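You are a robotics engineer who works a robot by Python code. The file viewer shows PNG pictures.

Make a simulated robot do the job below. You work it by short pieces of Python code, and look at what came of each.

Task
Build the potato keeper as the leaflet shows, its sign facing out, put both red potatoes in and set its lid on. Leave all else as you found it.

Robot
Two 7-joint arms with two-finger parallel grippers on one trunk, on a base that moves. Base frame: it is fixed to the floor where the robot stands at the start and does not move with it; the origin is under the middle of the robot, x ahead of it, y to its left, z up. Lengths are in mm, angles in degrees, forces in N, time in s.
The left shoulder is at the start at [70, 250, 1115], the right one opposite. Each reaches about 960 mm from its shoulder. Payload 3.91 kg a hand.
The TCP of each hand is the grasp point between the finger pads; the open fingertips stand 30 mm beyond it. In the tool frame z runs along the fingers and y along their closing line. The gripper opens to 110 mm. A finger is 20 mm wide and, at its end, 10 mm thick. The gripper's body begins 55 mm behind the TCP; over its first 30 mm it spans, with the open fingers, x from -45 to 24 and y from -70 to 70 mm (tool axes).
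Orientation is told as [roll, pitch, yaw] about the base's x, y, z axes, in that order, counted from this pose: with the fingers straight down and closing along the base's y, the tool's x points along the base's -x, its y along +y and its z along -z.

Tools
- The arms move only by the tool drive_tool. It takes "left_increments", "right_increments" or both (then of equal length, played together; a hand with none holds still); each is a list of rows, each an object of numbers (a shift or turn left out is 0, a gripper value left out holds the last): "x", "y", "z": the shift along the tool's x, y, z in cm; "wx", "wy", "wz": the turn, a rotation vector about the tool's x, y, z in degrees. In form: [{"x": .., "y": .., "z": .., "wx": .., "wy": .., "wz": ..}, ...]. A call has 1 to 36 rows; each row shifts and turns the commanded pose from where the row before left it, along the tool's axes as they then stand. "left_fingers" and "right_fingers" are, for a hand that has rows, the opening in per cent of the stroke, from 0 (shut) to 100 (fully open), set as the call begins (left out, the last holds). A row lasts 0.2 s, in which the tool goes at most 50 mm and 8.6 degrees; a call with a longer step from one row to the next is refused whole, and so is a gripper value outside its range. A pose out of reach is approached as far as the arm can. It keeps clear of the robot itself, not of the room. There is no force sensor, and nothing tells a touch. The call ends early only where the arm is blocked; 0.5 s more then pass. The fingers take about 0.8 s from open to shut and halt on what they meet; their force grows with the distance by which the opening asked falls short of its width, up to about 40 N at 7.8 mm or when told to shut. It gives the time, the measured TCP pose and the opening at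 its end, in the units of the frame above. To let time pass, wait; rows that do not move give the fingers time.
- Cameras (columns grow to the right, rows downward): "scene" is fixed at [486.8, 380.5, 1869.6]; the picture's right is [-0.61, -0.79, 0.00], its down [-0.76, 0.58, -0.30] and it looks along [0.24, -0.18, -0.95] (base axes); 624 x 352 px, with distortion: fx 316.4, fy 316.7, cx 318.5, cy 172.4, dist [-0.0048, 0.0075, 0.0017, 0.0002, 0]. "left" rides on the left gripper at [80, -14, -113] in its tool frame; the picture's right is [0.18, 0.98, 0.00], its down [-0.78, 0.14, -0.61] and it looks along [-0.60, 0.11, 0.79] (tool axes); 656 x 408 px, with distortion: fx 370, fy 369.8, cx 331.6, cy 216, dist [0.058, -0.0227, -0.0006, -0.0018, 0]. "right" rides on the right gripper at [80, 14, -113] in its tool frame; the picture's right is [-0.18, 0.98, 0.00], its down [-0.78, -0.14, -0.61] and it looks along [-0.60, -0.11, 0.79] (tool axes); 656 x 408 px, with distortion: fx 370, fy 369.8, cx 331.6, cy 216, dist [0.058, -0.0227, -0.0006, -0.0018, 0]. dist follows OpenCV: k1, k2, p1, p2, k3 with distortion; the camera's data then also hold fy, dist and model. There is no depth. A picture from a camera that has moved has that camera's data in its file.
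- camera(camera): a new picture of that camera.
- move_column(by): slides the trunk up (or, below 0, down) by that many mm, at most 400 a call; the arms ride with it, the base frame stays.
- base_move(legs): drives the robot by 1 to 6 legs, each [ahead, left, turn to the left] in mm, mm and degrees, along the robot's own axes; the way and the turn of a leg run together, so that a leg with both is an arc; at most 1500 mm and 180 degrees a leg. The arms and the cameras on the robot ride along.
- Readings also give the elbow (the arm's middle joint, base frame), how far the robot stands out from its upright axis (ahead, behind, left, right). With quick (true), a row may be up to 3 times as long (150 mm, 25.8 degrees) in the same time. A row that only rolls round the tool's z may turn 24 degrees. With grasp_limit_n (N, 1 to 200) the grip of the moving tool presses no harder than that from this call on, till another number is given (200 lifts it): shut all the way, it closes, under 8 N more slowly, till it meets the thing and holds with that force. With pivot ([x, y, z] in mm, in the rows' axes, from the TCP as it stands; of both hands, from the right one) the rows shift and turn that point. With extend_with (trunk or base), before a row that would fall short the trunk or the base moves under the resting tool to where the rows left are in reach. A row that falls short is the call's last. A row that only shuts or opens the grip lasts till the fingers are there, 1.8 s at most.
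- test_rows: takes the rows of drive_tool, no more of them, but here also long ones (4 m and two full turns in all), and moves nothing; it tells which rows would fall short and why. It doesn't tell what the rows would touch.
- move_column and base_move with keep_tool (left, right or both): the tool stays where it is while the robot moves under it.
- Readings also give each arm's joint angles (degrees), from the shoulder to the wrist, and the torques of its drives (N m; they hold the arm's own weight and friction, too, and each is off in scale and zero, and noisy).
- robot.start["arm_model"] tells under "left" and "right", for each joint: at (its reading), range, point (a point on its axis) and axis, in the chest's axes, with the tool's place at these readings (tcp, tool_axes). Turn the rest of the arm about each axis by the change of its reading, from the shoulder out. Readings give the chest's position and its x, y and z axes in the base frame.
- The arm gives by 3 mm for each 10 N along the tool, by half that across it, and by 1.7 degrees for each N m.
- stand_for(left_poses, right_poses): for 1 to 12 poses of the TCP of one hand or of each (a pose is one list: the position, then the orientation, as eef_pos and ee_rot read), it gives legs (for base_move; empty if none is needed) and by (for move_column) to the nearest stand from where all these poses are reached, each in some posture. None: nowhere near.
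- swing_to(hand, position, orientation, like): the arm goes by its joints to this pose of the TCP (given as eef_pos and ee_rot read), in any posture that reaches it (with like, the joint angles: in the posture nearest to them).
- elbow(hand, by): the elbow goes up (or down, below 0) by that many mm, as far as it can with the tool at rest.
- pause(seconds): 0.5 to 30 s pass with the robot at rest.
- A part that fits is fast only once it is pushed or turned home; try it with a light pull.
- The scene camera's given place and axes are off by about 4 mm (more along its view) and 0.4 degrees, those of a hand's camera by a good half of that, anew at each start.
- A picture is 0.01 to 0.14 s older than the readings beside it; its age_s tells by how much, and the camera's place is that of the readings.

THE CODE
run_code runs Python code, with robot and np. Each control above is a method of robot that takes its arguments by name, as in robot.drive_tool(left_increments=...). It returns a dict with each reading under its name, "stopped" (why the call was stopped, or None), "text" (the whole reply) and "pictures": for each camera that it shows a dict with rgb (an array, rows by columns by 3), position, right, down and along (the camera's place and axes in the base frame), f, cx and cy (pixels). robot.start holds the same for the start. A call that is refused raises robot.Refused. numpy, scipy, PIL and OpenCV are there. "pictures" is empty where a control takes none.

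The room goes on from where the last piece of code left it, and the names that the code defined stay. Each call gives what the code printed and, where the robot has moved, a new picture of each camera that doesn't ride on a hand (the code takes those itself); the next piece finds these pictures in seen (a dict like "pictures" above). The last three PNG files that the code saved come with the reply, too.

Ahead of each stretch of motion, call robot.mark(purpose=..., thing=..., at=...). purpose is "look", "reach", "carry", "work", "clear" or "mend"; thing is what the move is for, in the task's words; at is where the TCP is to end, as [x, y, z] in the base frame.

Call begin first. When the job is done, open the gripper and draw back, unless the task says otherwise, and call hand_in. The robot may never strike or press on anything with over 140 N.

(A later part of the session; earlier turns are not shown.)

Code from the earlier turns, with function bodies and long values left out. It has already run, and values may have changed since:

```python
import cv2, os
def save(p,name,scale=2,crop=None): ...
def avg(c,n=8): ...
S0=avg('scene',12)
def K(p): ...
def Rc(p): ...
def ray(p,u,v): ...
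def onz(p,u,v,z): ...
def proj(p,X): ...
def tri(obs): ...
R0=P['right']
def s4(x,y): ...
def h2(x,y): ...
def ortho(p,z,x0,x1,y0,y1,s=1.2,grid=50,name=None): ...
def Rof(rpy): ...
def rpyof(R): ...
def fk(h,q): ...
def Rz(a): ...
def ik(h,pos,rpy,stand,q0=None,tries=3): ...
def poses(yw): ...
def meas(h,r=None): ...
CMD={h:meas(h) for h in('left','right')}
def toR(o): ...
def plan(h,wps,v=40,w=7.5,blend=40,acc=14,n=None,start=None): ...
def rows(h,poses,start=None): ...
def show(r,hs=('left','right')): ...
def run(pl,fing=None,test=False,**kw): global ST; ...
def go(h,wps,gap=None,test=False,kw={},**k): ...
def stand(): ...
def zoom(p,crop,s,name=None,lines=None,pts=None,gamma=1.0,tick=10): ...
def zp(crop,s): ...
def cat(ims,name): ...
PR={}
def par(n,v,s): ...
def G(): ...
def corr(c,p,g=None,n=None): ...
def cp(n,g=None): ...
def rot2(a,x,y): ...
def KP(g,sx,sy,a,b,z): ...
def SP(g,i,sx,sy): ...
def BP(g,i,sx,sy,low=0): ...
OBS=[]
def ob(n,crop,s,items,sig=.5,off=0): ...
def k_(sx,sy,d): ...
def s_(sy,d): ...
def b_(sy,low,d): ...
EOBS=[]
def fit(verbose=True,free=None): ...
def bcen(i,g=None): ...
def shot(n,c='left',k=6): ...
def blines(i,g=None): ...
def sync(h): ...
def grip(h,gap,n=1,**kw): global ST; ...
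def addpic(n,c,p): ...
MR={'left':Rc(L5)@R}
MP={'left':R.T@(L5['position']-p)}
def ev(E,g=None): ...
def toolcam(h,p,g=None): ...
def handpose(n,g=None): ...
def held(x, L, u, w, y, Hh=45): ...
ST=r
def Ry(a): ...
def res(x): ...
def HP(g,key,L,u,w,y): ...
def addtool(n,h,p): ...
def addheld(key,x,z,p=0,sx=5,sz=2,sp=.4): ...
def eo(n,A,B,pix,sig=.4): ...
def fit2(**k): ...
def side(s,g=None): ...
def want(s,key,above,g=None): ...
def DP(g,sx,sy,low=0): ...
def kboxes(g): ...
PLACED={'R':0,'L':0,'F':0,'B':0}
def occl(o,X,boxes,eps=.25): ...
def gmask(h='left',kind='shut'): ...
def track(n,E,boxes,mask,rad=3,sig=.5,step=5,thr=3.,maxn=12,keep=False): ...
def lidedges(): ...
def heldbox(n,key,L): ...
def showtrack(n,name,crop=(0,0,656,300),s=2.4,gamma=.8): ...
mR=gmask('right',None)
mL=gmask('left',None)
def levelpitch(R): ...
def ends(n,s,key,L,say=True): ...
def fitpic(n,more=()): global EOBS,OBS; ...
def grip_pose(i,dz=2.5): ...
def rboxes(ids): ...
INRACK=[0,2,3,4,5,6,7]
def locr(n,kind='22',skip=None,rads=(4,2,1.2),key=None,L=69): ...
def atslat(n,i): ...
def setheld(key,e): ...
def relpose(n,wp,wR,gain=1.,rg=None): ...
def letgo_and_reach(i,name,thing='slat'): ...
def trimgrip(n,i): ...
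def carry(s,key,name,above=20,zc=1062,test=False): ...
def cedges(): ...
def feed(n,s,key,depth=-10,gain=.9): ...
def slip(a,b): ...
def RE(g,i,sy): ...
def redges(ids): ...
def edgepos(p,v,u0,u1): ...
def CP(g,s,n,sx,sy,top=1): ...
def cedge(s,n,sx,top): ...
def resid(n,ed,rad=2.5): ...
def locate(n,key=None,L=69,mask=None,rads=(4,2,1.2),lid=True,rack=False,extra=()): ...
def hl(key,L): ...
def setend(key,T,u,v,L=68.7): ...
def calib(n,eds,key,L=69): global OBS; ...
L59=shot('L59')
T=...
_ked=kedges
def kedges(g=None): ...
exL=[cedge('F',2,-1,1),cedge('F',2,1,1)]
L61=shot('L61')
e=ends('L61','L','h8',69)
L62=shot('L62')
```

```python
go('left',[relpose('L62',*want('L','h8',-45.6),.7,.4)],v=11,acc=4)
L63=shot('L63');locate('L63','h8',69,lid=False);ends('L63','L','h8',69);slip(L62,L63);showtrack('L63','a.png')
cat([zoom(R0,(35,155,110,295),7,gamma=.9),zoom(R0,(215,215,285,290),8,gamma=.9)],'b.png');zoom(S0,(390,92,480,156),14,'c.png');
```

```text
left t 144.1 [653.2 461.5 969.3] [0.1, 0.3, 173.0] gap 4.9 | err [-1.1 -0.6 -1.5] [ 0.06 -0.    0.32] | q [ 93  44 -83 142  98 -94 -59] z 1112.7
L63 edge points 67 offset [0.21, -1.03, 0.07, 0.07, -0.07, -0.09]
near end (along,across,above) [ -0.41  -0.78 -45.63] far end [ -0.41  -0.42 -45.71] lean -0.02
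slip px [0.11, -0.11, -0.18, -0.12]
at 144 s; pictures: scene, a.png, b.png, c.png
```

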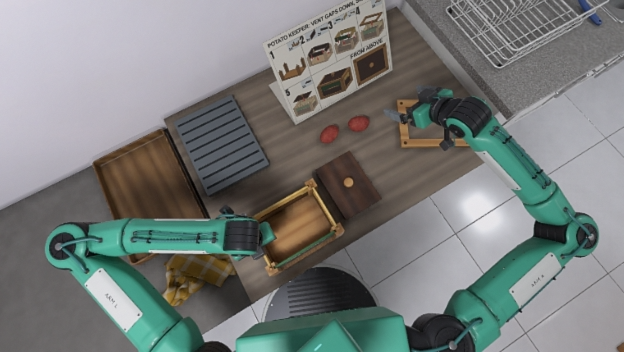

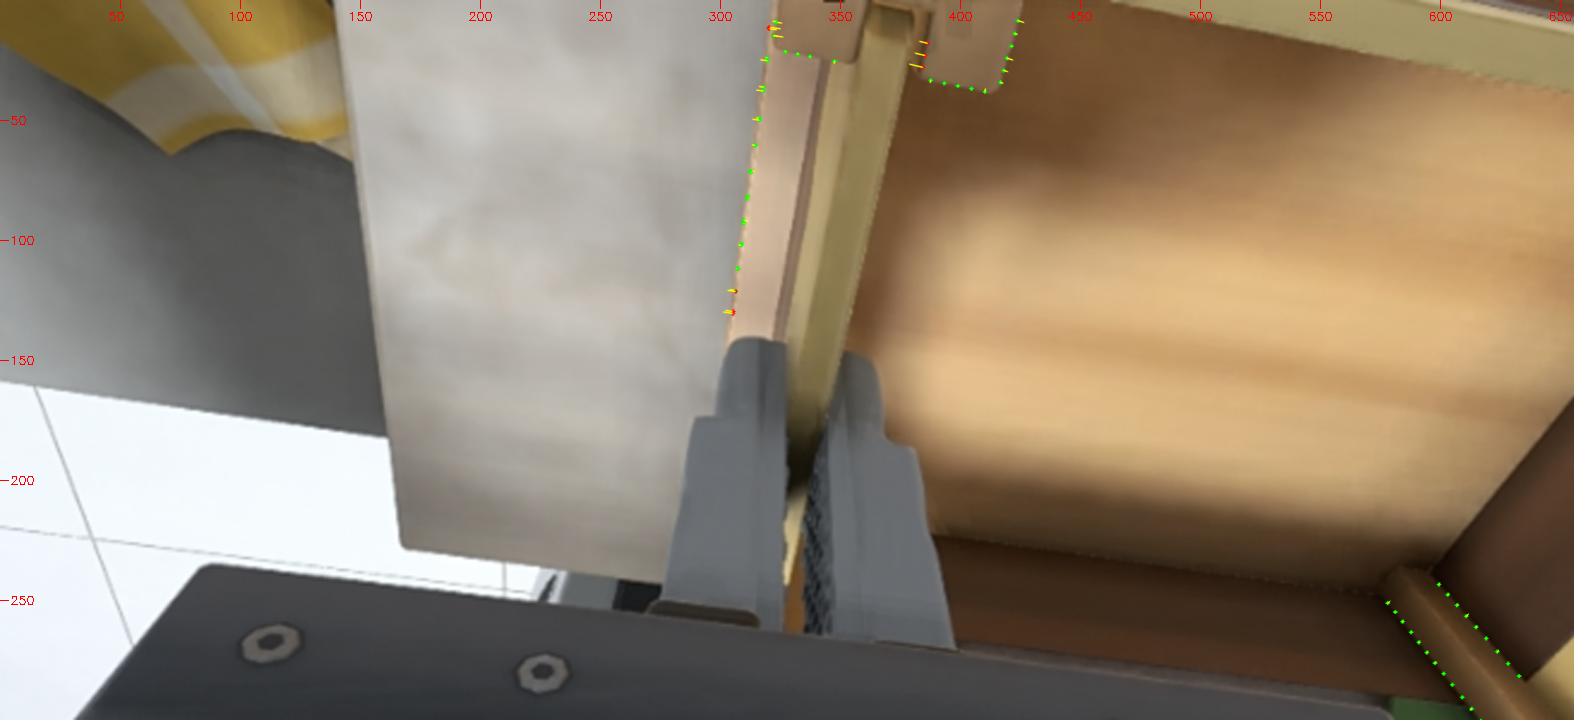

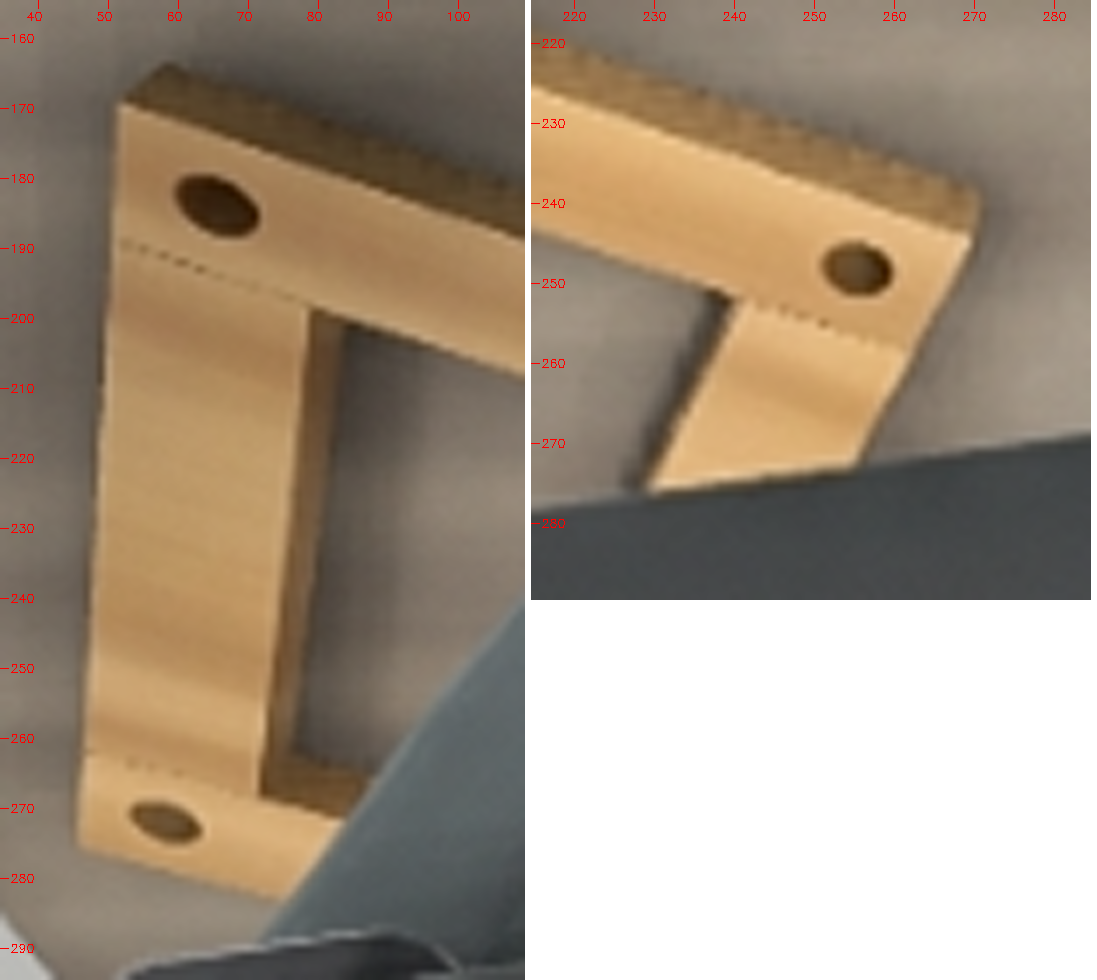

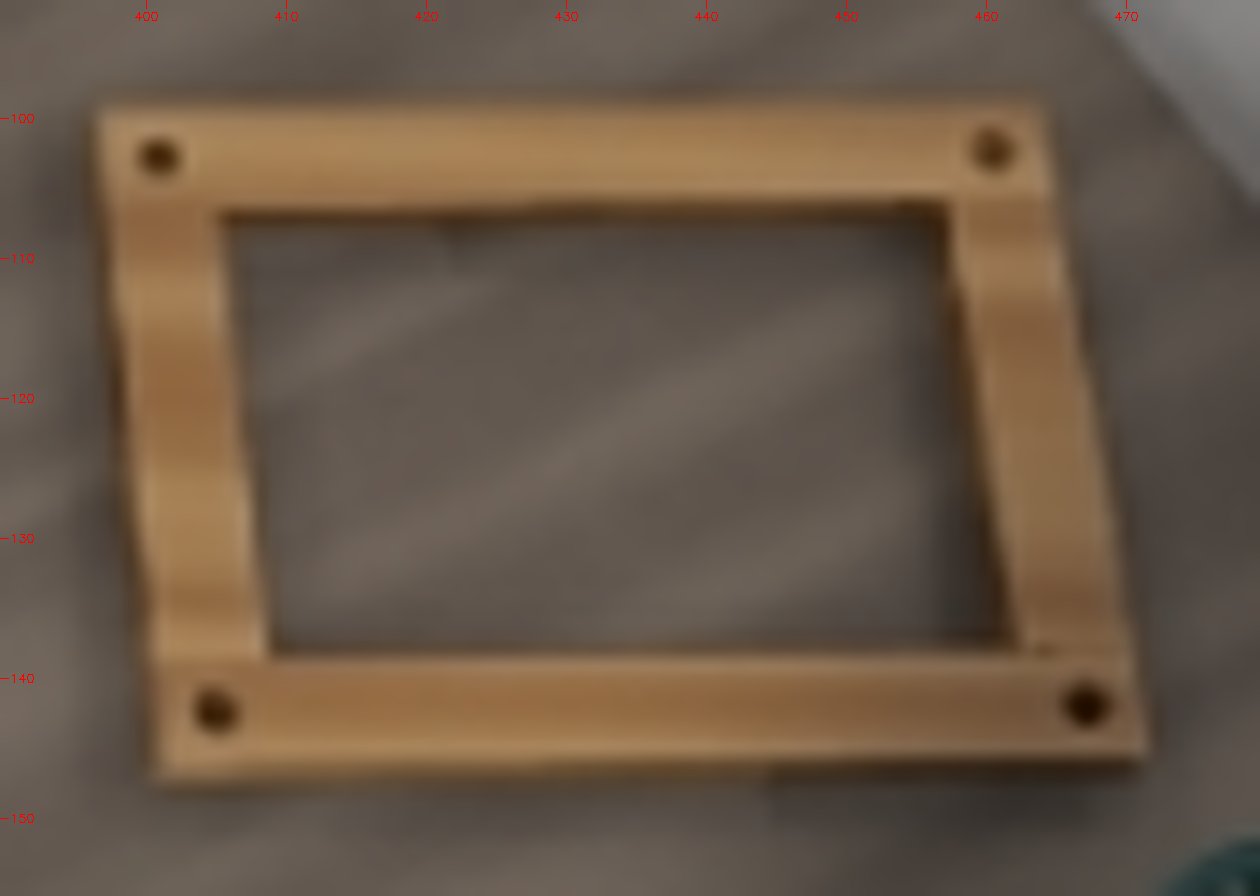

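```python
PLACED['L']=2
for n,v,s in [('fA',89.6,.6),('fB',119.6,.6),('fa',27.5,3),('fb',27.5,3),('ft',13,3),('fh',13.75,.4)]: par(n,v,s)
def addframe(key,p,rpy,sp=(5,5,5),sr=(1,1,2)):
    for k,v,s in zip('xyzuvw',[*p,*rpy],[*sp,*sr]): par(key+k,v,s)
def fpose(g,key):
    R=Rz(g[key+'w'])@cv2.Rodrigues(np.radians([g[key+'u'],g[key+'v'],0.]))[0]
    return np.array([g[key+'x'],g[key+'y'],g[key+'z']+(g['zt'] if key=='f0' else 0)]),R
def FP(g,key,sx,sy,kind,top=1):
    a,b={'o':(0,0),'i':(g['fa'],g['fb']),'h':(g['fh'],g['fh'])}[kind];p,R=fpose(g,key)
    return p+R@[sx*(g['fA']-a),sy*(g['fB']-b),g['ft']*top]
addframe('f0',(640,-247,0),(0,0,-38),(15,15,.3),(.03,.03,4))
def f_(key,d): return [(FP,(key,*k),v) for k,v in d.items()]
ob('R0',(35,155),7,f_('f0',{(-1,-1,'o'):(118,103),(-1,-1,'o',0):(167,62),(-1,-1,'i'):(309,307),(-1,-1,'h'):(217,206),(1,-1,'o'):(78,846),(1,-1,'i'):(259,795),(1,-1,'h'):(165,822)}),.4)
ob('R0',(215,215),8,f_('f0',{(-1,1,'o'):(973,240),(-1,1,'o',0):(983,192),(-1,1,'i'):(733,295),(-1,1,'h'):(857,269)}),.4,531)
ob('S0',(390,92),14,f_('f0',{(1,1,'h'):(159,157),(1,-1,'h'):(992,150),(-1,1,'h'):(216,711),(-1,-1,'h'):(1087,705),(1,1,'i'):(220,212),(1,-1,'i'):(948,202),(-1,1,'i'):(272,657),(-1,-1,'i'):(1018,652)}),.3)
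ob('R1',(0,0),2,f_('f0',{(1,1,'h'):(134,527)}),.7)
OBS[:]=[o for o in OBS if not(o[0]=='R0' and o[2]==(-1,-1,'P','0','F'))]
keepE=list(EOBS);EOBS[:]=[o for o in EOBS if o[0] in('L0','R1','L2','L3','L6','L12','L13','L16','L21','L22','L28','L34','L35')]
OBS[:]=[o for o in OBS if o[0] not in('L55','L27')]
track('R0',lidedges()+kedges(),kboxes(G())[:21],mR,2)
def active(k):
    import re
    m=re.match(r'([LR]\d+t?)[pr]\d$',k)
    if m: return any(o[0]==m.group(1) for o in OBS+EOBS)
    return not re.match(r'h[2-9]|c[RLFB]\d',k)
fit2(verbose=False,free=active)
g=G();print({k:round(float(g[k]),2) for k in g if k[0]=='f' or k.startswith('right') or k.startswith('scene') or k in('zt','kx','ky','kw','A','B','H','tb')})
print([round(float(g[f'R0{a}{j}']),2) for a in'pr' for j in range(3)])
def railpose(key,g=None,tip=1.5):
    g=g or G();p,R=fpose(g,key);return p+R@[-(g['fA']-g['fa']/2),0,30+tip],Rof([0,0,g[key+'w']+90])
fp,fR=railpose('f0');print(fp,rpyof(fR))
def KW(x,y,z): g=G();a,b=rot2(g['kw'],x,y);return np.array([g['kx']+a,g['ky']+b,z])
OBSP=(KW(151,-10,1096),Rof([0,0,g['kw']+180])@Ry(-33));print(OBSP[0])
p0,R0_=CMD['left'];sync('right')
plL=plan('left',[(np.r_[p0[:2],1075],R0_),OBSP],blend=30)
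hov=fp+fR[:,0]*45+[0,0,120]
plR=plan('right',[(hov+[0,0,45],fR),(hov,fR,20)],blend=25)
run({'left':plL,'right':plR},test=True)
```

```text
{'zt': 861.54, 'kx': 639.28, 'ky': 356.12, 'kw': -7.11, 'A': 89.86, 'B': 120.01, 'tb': 13.62, 'H': 91.13, 'scenep0': 1.1, 'scener0': -0.11, 'scenep1': -6.17, 'scener1': 0.1, 'scenep2': 2.0, 'scener2': 0.2, 'rightp0': 2.69, 'rightr0': -0.07, 'rightp1': 1.84, 'rightr1': -0.17, 'rightp2': 3.07, 'rightr2': 0.11, 'fA': 89.1, 'fB': 119.19, 'fa': 27.85, 'fb': 27.82, 'ft': 11.72, 'fh': 13.7, 'f0x': 638.69, 'f0y': -245.17, 'f0z': -0.04, 'f0u': -0.0, 'f0v': 0.0, 'f0w': -37.0}
[0.36, 0.22, 0.89, -0.0, -0.05, 0.05]
[ 578.6437381  -199.93000874  893.00375163] [ 0.          0.         53.00333695]
[ 787.8865888   327.51406742 1096.        ]
14 rows every row is in reach
at 144 s; pictures: scene
```

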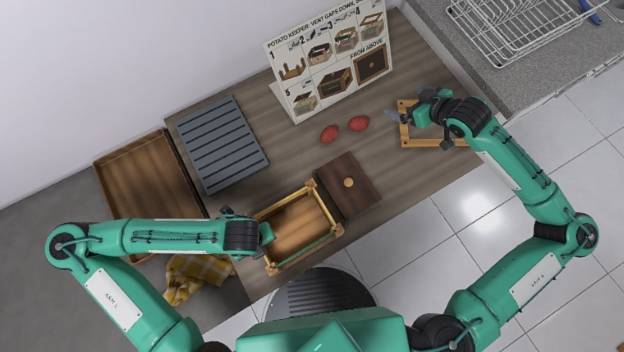

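```python
robot.mark(purpose='clear',thing='short light slat',at=OBSP[0].round().tolist())
grip('left',22)
robot.mark(purpose='reach',thing='top frame',at=fp.round().tolist())
run({'left':plL,'right':plR},{'left':110,'right':54})
L64=shot('L64');R3=shot('R3','right')
def fedges(key):
    E=[];ring=[(1,1),(1,-1),(-1,-1),(-1,1)]
    for kind in'oi':
        for i in range(4):
            for top in(0,1): E.append(((FP,(key,*ring[i],kind,top)),(FP,(key,*ring[(i+1)%4],kind,top))))
    return E
def fboxes(key):
    g=G();p,R=fpose(g,key);A,B,a,b,t=[g[k] for k in('fA','fB','fa','fb','ft')]
    return [(p,R,np.array(lo,float),np.array(hi,float)) for lo,hi in[((-A,-B,0),(-A+a,B,t)),((A-a,-B,0),(A,B,t)),((-A,-B,0),(A,-B+b,t)),((-A,B-b,0),(A,B,t))]]
zoom(cp('R3'),(0,0,656,320),2.4,'a.png',lines=ev(fedges('f0')),tick=50)
zoom(cp('L64'),(0,0,656,320),2.4,'b.png',tick=50);
```

```text
left t 144.7 [654.5 463.2 970.1] [0.1, 0.3, 173.0] gap 21.8 | err [ 0.2  1.1 -0.7] [ 0.06 -0.    0.32] | q [ 93  44 -83 142  98 -94 -59] z 1112.7
left t 148.5 [ 786.7  325.5 1095.3] [-0.1, -32.9, 173.3] gap 110.0 | err [-1.2 -2.  -0.7] [ 0.07 -0.11  0.35] | q [  94   30  -75   90  128 -107  -86] z 1115.6
right t 148.5 [ 550.1 -236.1 1012.3] [-0.1, -0.2, 53.1] gap 54.1 | err [-1.5 -0.2 -0.7] [ 0.1 -0.2  0.1] | q [  88   65  -73   85   88 -104  -65] z 1115.6
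at 149 s; pictures: scene, a.png, b.png
```

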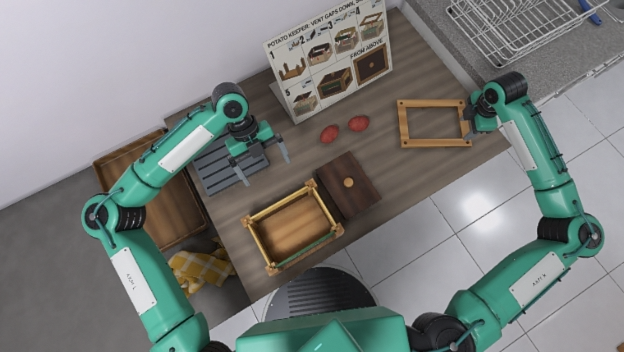

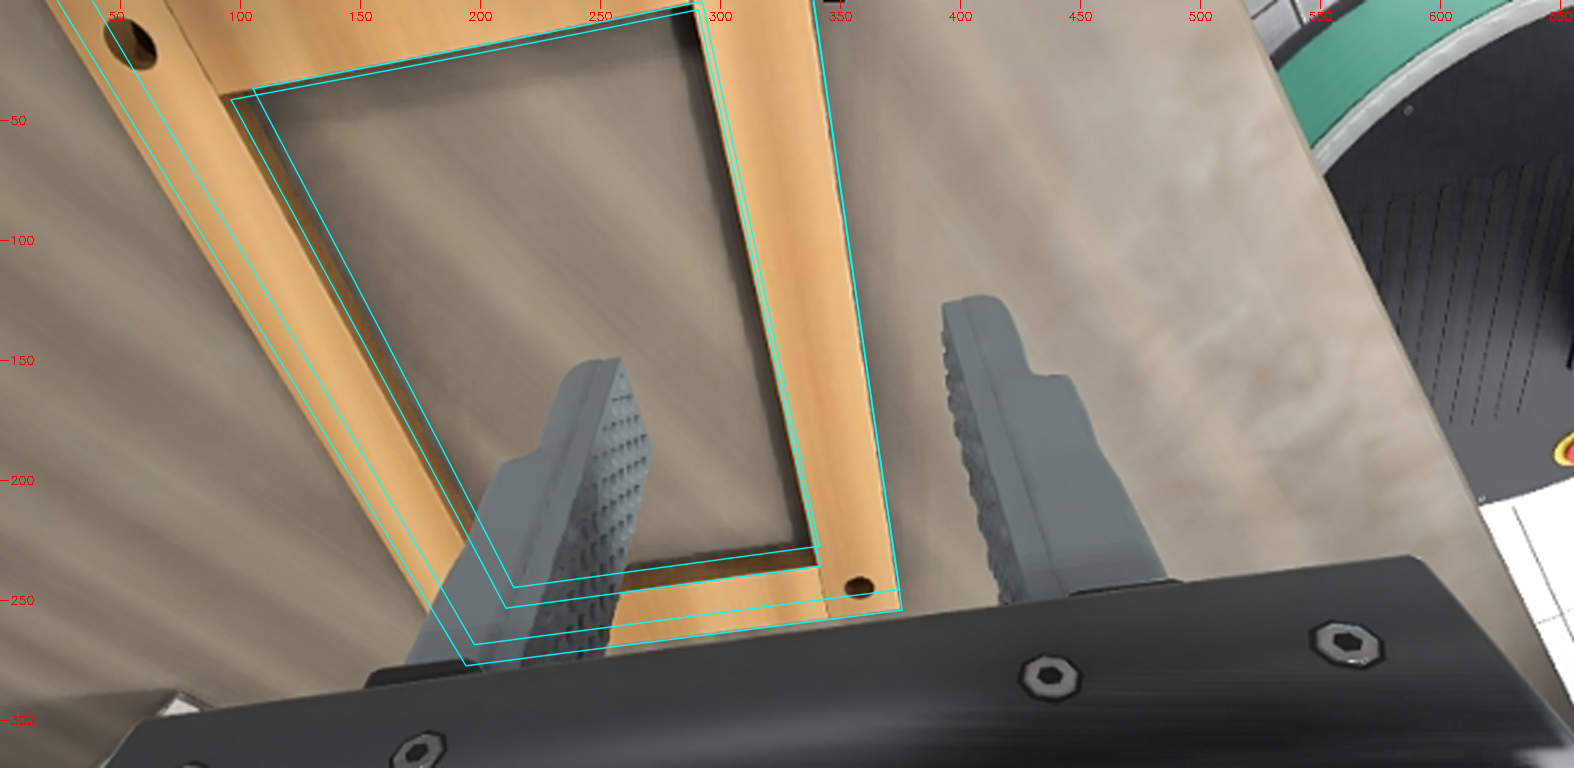

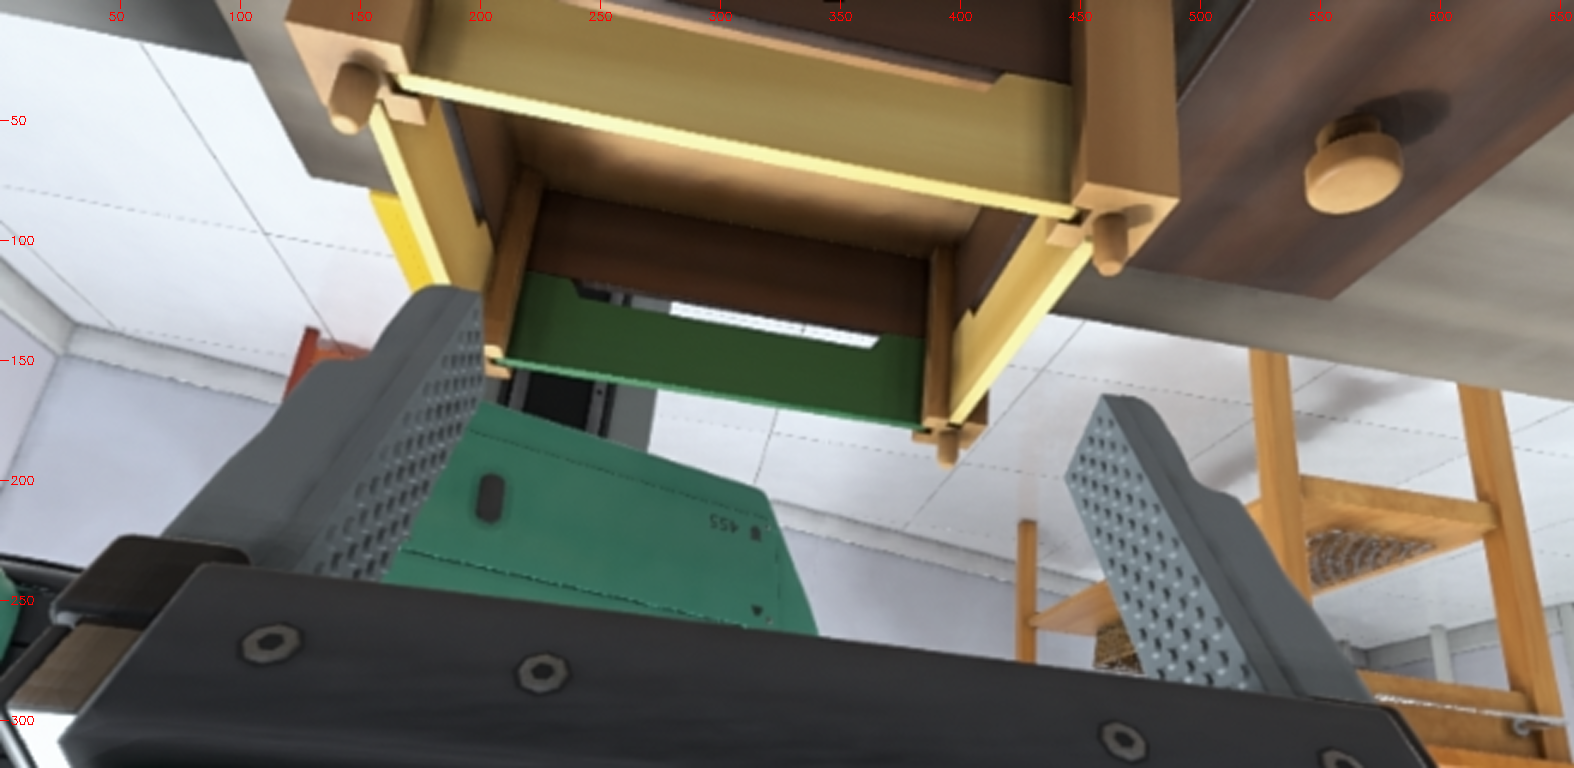

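```python
ob('R3',(0,0),2.4,f_('f0',{(1,-1,'h'):(131,44),(-1,1,'h'):(859,587),(1,-1,'i'):(220,95),(-1,1,'i'):(819,566),(-1,1,'o'):(900,611)}),.5)
PR['fA'][2]=1.;PR['fB'][2]=1.
def rmask(gap):
    m=gmask('right',None)
    if gap==54: polys=[[(228,148),(263,145),(274,183),(256,280),(160,285),(205,188),(222,184)],[(388,120),(420,118),(434,152),(450,153),(492,245),(412,255),(388,160)]]
    if gap==27: polys=[[(265,142),(300,138),(305,180),(298,275),(210,282),(247,180),(262,177)],[(350,128),(385,124),(398,158),(412,160),(445,252),(365,262),(348,165)]]
    for q in polys: cv2.fillPoly(m,[np.array(q)],1)
    return m
fit2(verbose=False,free=active)
for rad in(2.5,1.3):
    track('R3',fedges('f0'),fboxes('f0'),rmask(54),rad);track('R0',fedges('f0')+lidedges()+kedges(),fboxes('f0')+kboxes(G())[:21],mR,rad)
    fit2(verbose=False,free=active)
g=G();print({k:round(float(g[k]),2) for k in g if k[0]=='f' or k.startswith('right') or k in('zt','kx','ky','kw','A','B','H','tb')})
for n in('R0','R1','R3'): print(n,[round(float(g[f'{n}{a}{j}']),2) for a in'pr' for j in range(3)])
showtrack('R3','a.png');
locate('L64',mask=mL,rads=(5,3,1.5));showtrack('L64','b.png');
```

```text
{'zt': 861.72, 'kx': 639.39, 'ky': 356.01, 'kw': -7.08, 'A': 89.82, 'B': 119.97, 'tb': 13.46, 'H': 91.19, 'rightp0': 2.53, 'rightr0': -0.11, 'rightp1': 1.72, 'rightr1': -0.13, 'rightp2': 3.48, 'rightr2': 0.15, 'fA': 89.55, 'fB': 119.42, 'fa': 27.77, 'fb': 27.68, 'ft': 11.16, 'fh': 13.84, 'f0x': 639.31, 'f0y': -245.91, 'f0z': 0.02, 'f0u': 0.01, 'f0v': -0.0, 'f0w': -37.04}
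R0 [-0.15, -0.03, 0.23, -0.05, -0.04, 0.04]
R1 [0.29, 0.38, -0.51, 0.02, -0.01, -0.09]
R3 [0.39, 0.04, 1.02, 0.0, 0.01, 0.08]
L64 edge points 154 offset [1.17, -1.23, 0.05, -0.01, -0.14, 0.1]
at 149 s; pictures: a.png, b.png
```

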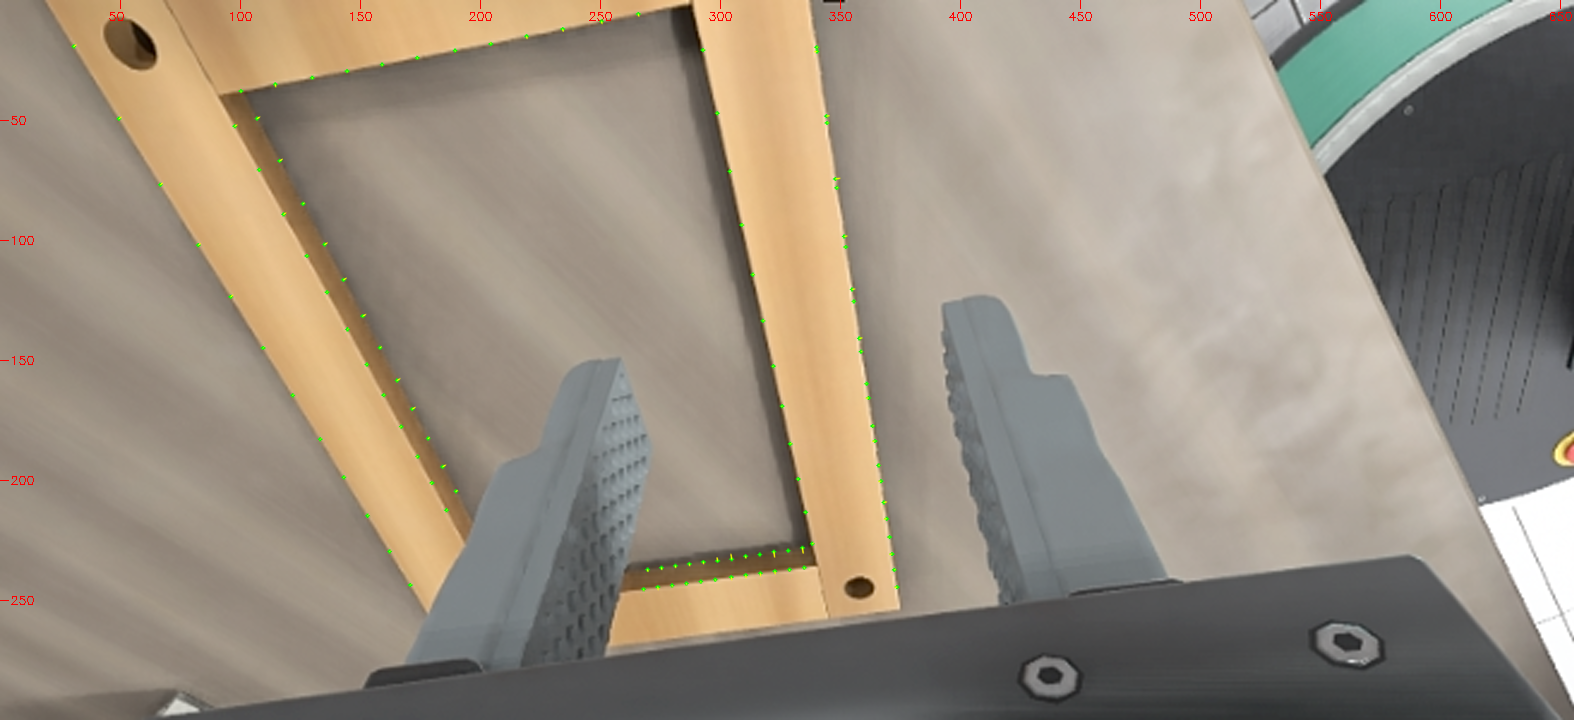

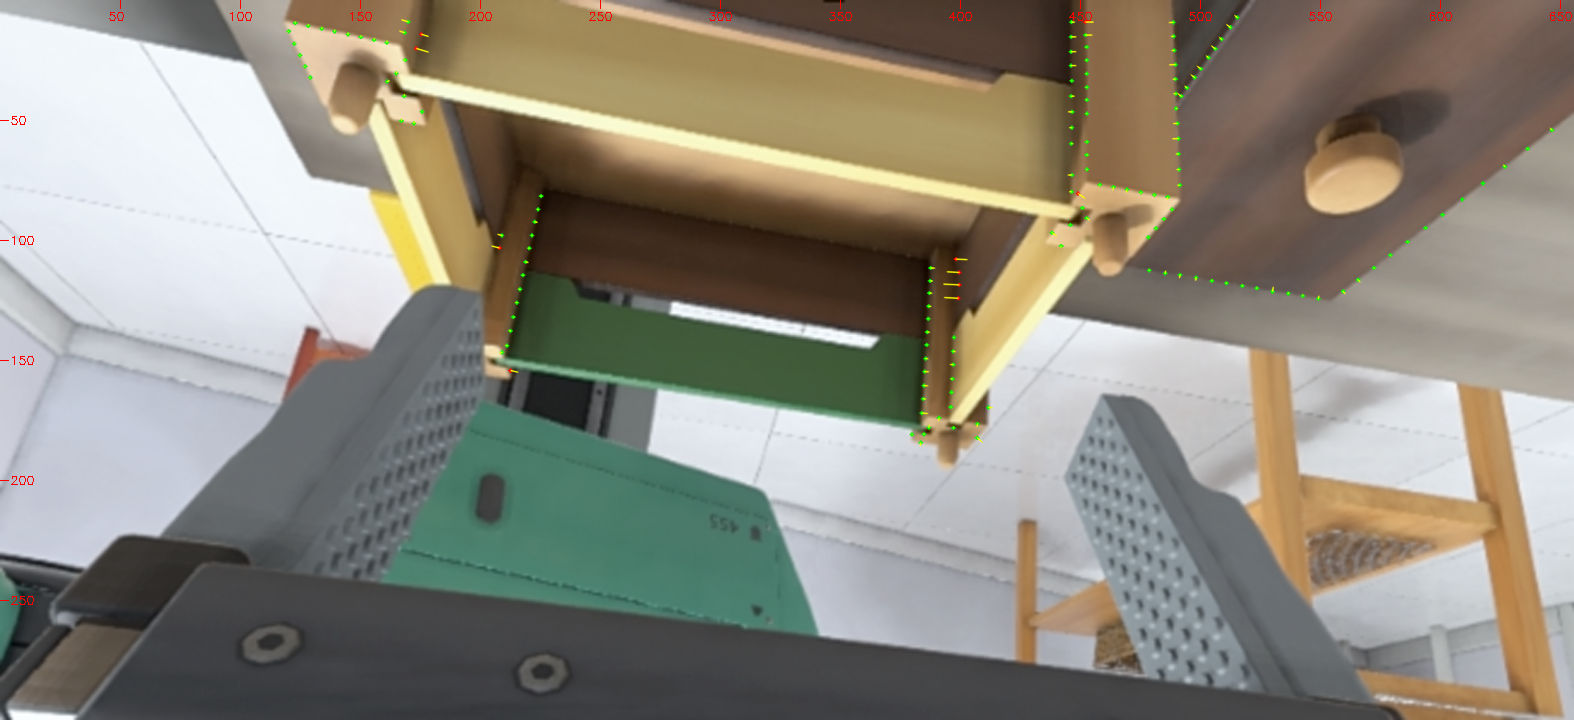

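```python
p,R=meas('right');MR['right']=Rc(R3)@R;MP['right']=np.array([80.,14,-113]);print(MR['right'].round(3),R.T@(R3['position']-p))
MR['right']=(MR['right']+np.diag([-1,1,1])@MR['left']@np.diag([1,-1,1]))/2
fp,fR=railpose('f0',tip=1.0)
tp,tR=relpose('R3',fp,fR,.7,.5);print(tp,fp)
go('right',[(tp+[0,0,45],tR),(tp,tR,11)],blend=18,v=32)
R4=shot('R4','right')
for j in range(3): PR[f'R4p{j}'][2]=1.2
for rad in(5,3,1.3): track('R4',fedges('f0'),fboxes('f0'),rmask(54),rad);fitpic('R4')
hp,hR=handpose('R4');print(hp,fp,hR.T@(fp-hp),rpyof(hR),rpyof(fR));showtrack('R4','a.png');print(ST['right_joint torques'])
```

```text
[[-0.176  0.984  0.002]
 [-0.777 -0.137 -0.614]
 [-0.604 -0.11   0.789]] [  81.89756972   14.30146844 -111.91168873]
[ 572.59749779 -210.45348566  895.32877411] [ 578.91092262 -200.33726083  892.73337877]
right t 150.8 [ 571.1 -209.5  895.9] [0.0, 0.3, 53.2] gap 54.1 | err [-1.5  1.   0.6] [-0.18  0.1   0.27] | q [ 80  64 -79  88  85 -91 -60] z 1111.6
[ 569.59794644 -211.18510683  895.58834906] [ 578.91092262 -200.33726083  892.73337877] [-14.27013459  -0.94193852   2.83445838] [ 0.17850112  0.07063849 53.09568418] [ 0.          0.         52.96115295]
[18.42, 3.32, 9.49, 1.41, -0.02, -0.07, 0.12]
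at 151 s; pictures: scene, a.png
```

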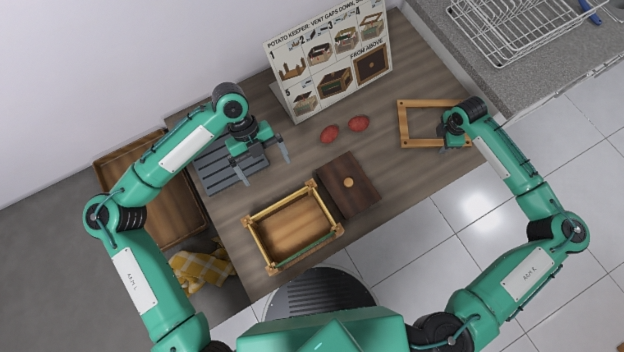

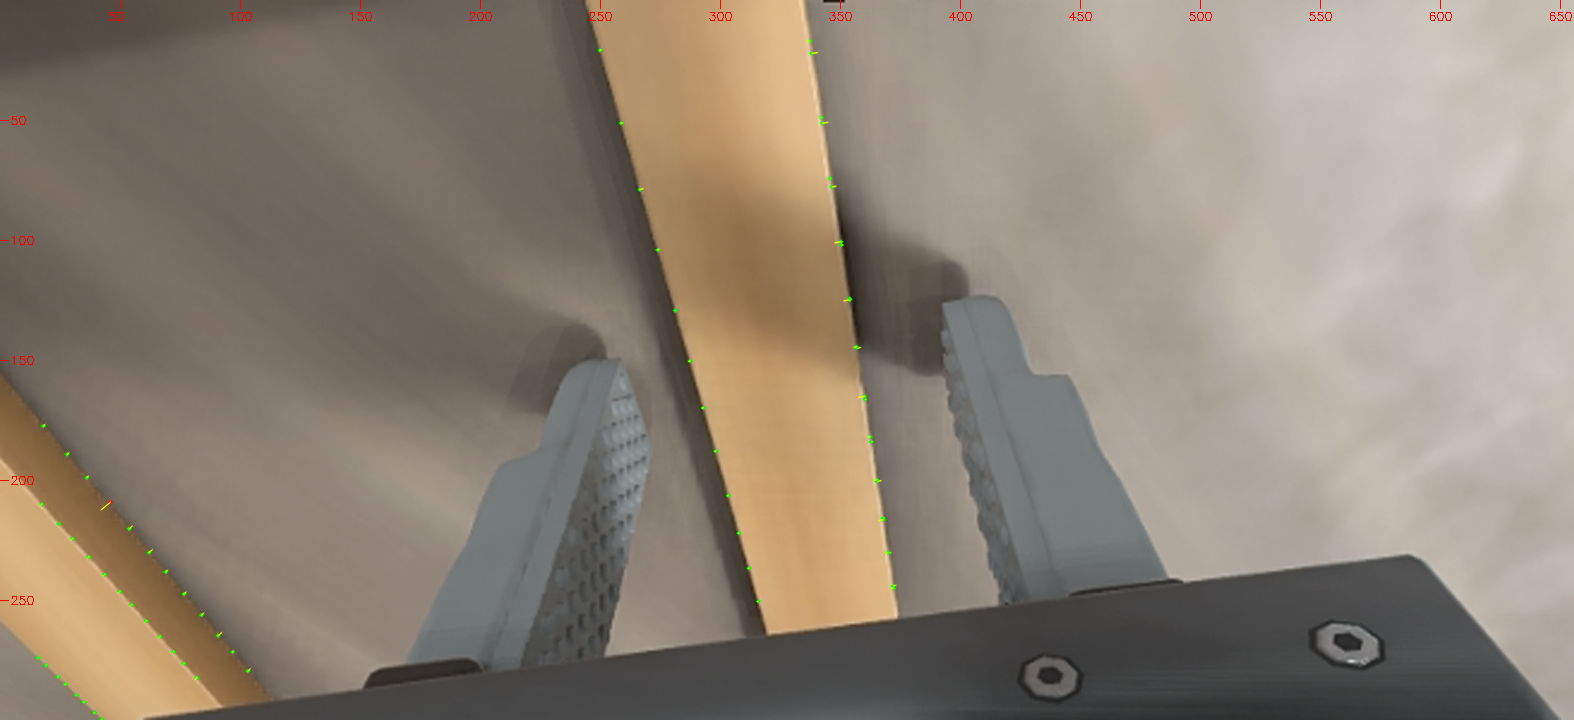

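```python
fp,fR=railpose('f0',tip=.6)
go('right',[relpose('R4',fp,fR,1.,.5)],v=10,gap=38)
R5=shot('R5','right')
m38=gmask('right',None)
for q in[[(248,142),(283,140),(292,180),(278,278),(185,285),(226,183),(243,180)],[(366,124),(402,120),(415,155),(430,156),(468,248),(385,260),(365,165)]]: cv2.fillPoly(m38,[np.array(q)],1)
for rad in(5,3,1.3): track('R5',fedges('f0'),fboxes('f0'),m38,rad);fitpic('R5')
hp,hR=handpose('R5');print(hp,fp,hR.T@(fp-hp),rpyof(hR),rpyof(fR));showtrack('R5','a.png');print(ST['right_joint torques'])
```

```text
right t 151.6 [ 579.5 -200.5  891.7] [0.0, 0.3, 53.2] gap 38.0 | err [-2.4 -0.9 -0.4] [-0.15  0.19  0.34] | q [ 79  63 -79  89  85 -91 -58] z 1111.6
[ 578.58138276 -200.4676067   891.37575728] [ 578.91095006 -200.33722764  892.33337877] [-0.30154478 -0.18200712 -0.95843433] [ 0.19336188  0.03666296 53.09486357] [ 0.          0.         52.96115295]
[18.57, 2.92, 9.29, 0.52, 0.2, -0.07, 0.11]
at 152 s; pictures: scene, a.png
```

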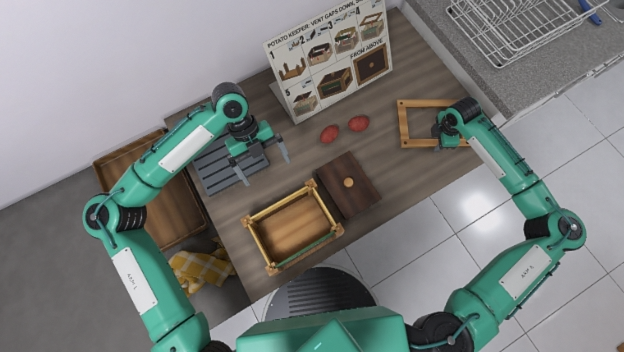

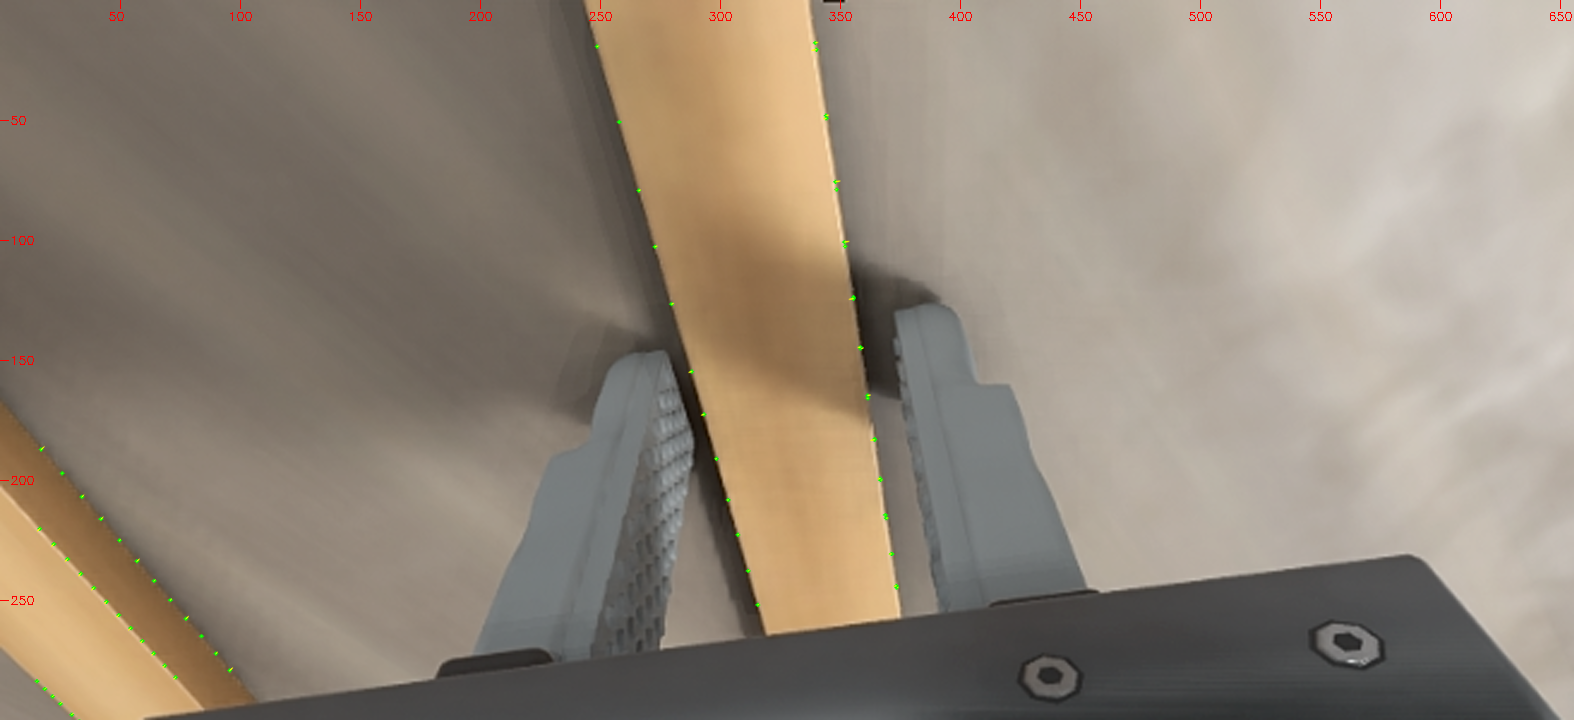

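```python
grip('right',0)
R6=shot('R6','right')
robot.mark(purpose='carry',thing='top frame',at=KW(-75.8,0,998).round().tolist())
p0,R0_=CMD['right']
go('right',[(p0+[0,0,30],R0_)],v=12,acc=5)
R7=shot('R7','right');S7=avg('scene',4)
cat([zoom(R6,(0,0,440,320),1.8),zoom(R7,(0,0,440,320),1.8)],'a.png')
```

```text
right t 152.2 [ 579.7 -200.4  891.8] [0.1, 0.3, 53.2] gap 27.3 | err [-2.2 -0.8 -0.3] [-0.09  0.27  0.34] | q [ 79  63 -79  89  85 -91 -58] z 1111.6
right t 153.4 [ 581.2 -200.   922.1] [0.1, 0.2, 53.2] gap 27.3 | err [-0.7 -0.4  0. ] [-0.01  0.21  0.34] | q [ 81  63 -78  89  86 -95 -58] z 1111.6
at 153 s; pictures: scene, a.png
```

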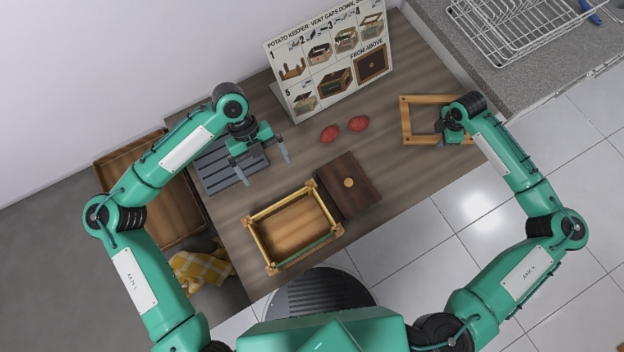

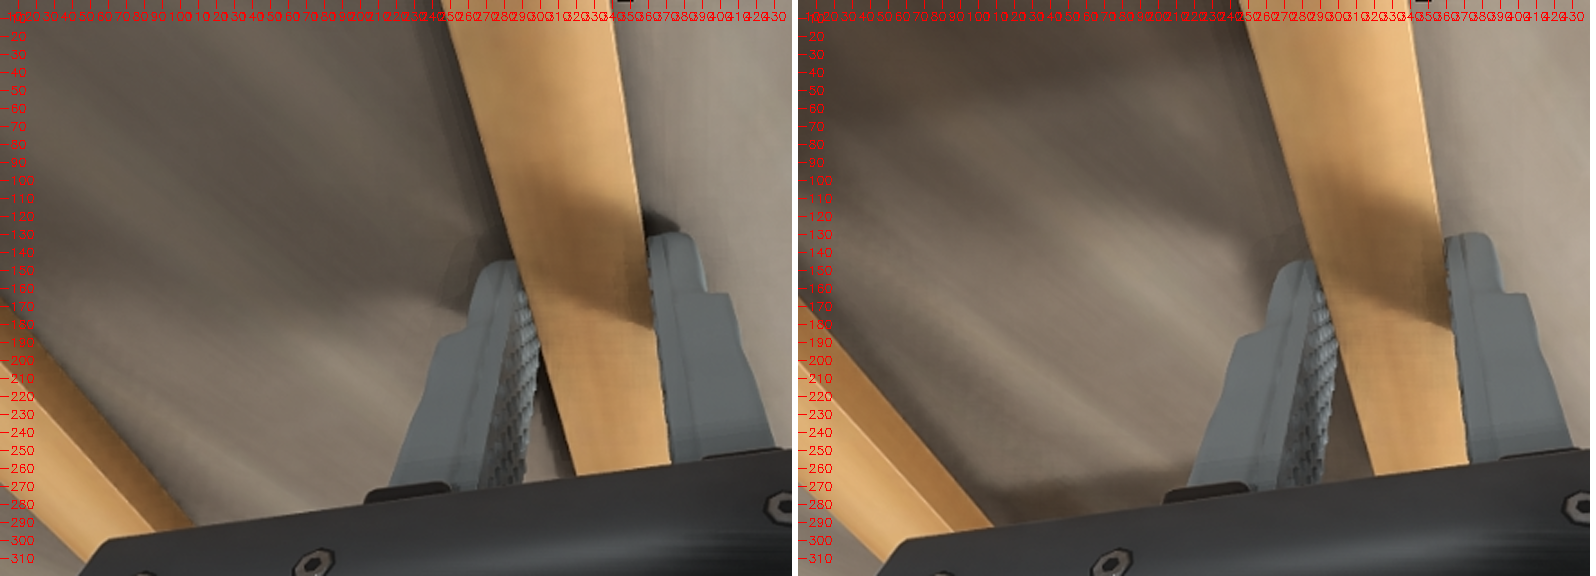

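```python
g=G();ZT=g['zt']+g['tb']+g['H'];print(ZT)
RK=Rof([0,0,g['kw']+90]);hovK=KW(-(g['fA']-g['fa']/2),0,ZT+25+30)
p0,R0_=CMD['right'];off=p0-handpose('R5')[0]-[0,0,30];print(off)
pl=plan('right',[(np.r_[p0[:2],1040],R0_),(hovK+[0,0,28],RK),(hovK,RK,10)],blend=30,v=36,w=6)
run({'right':pl},test=True);run({'right':pl})
L65=shot('L65');R8=shot('R8','right');S8=avg('scene',8)
hp,hR=meas('right');addframe('f1',hp+hR@[0,-75.7,30.3],(0,0,ST['right_ee_rot'][2]-90),(3,3,3),(.6,.6,.6))
zoom(cp('L65'),(0,0,656,320),2.4,'a.png',lines=ev(fedges('f1')),tick=50);save(R8,'b.png')
```

```text
966.3651726978034
[3.32911866 0.86200024 0.69804653]
23 rows every row is in reach
right t 159.2 [ 559.8  365.2 1018.3] [0.1, 0.1, 83.0] gap 27.3 | err [-4.5 -0.1 -3.1] [-0.09  0.11  0.08] | q [ 99  13 -79 129 105 -95   4] z 1111.6
at 159 s; pictures: scene, a.png, b.png
```

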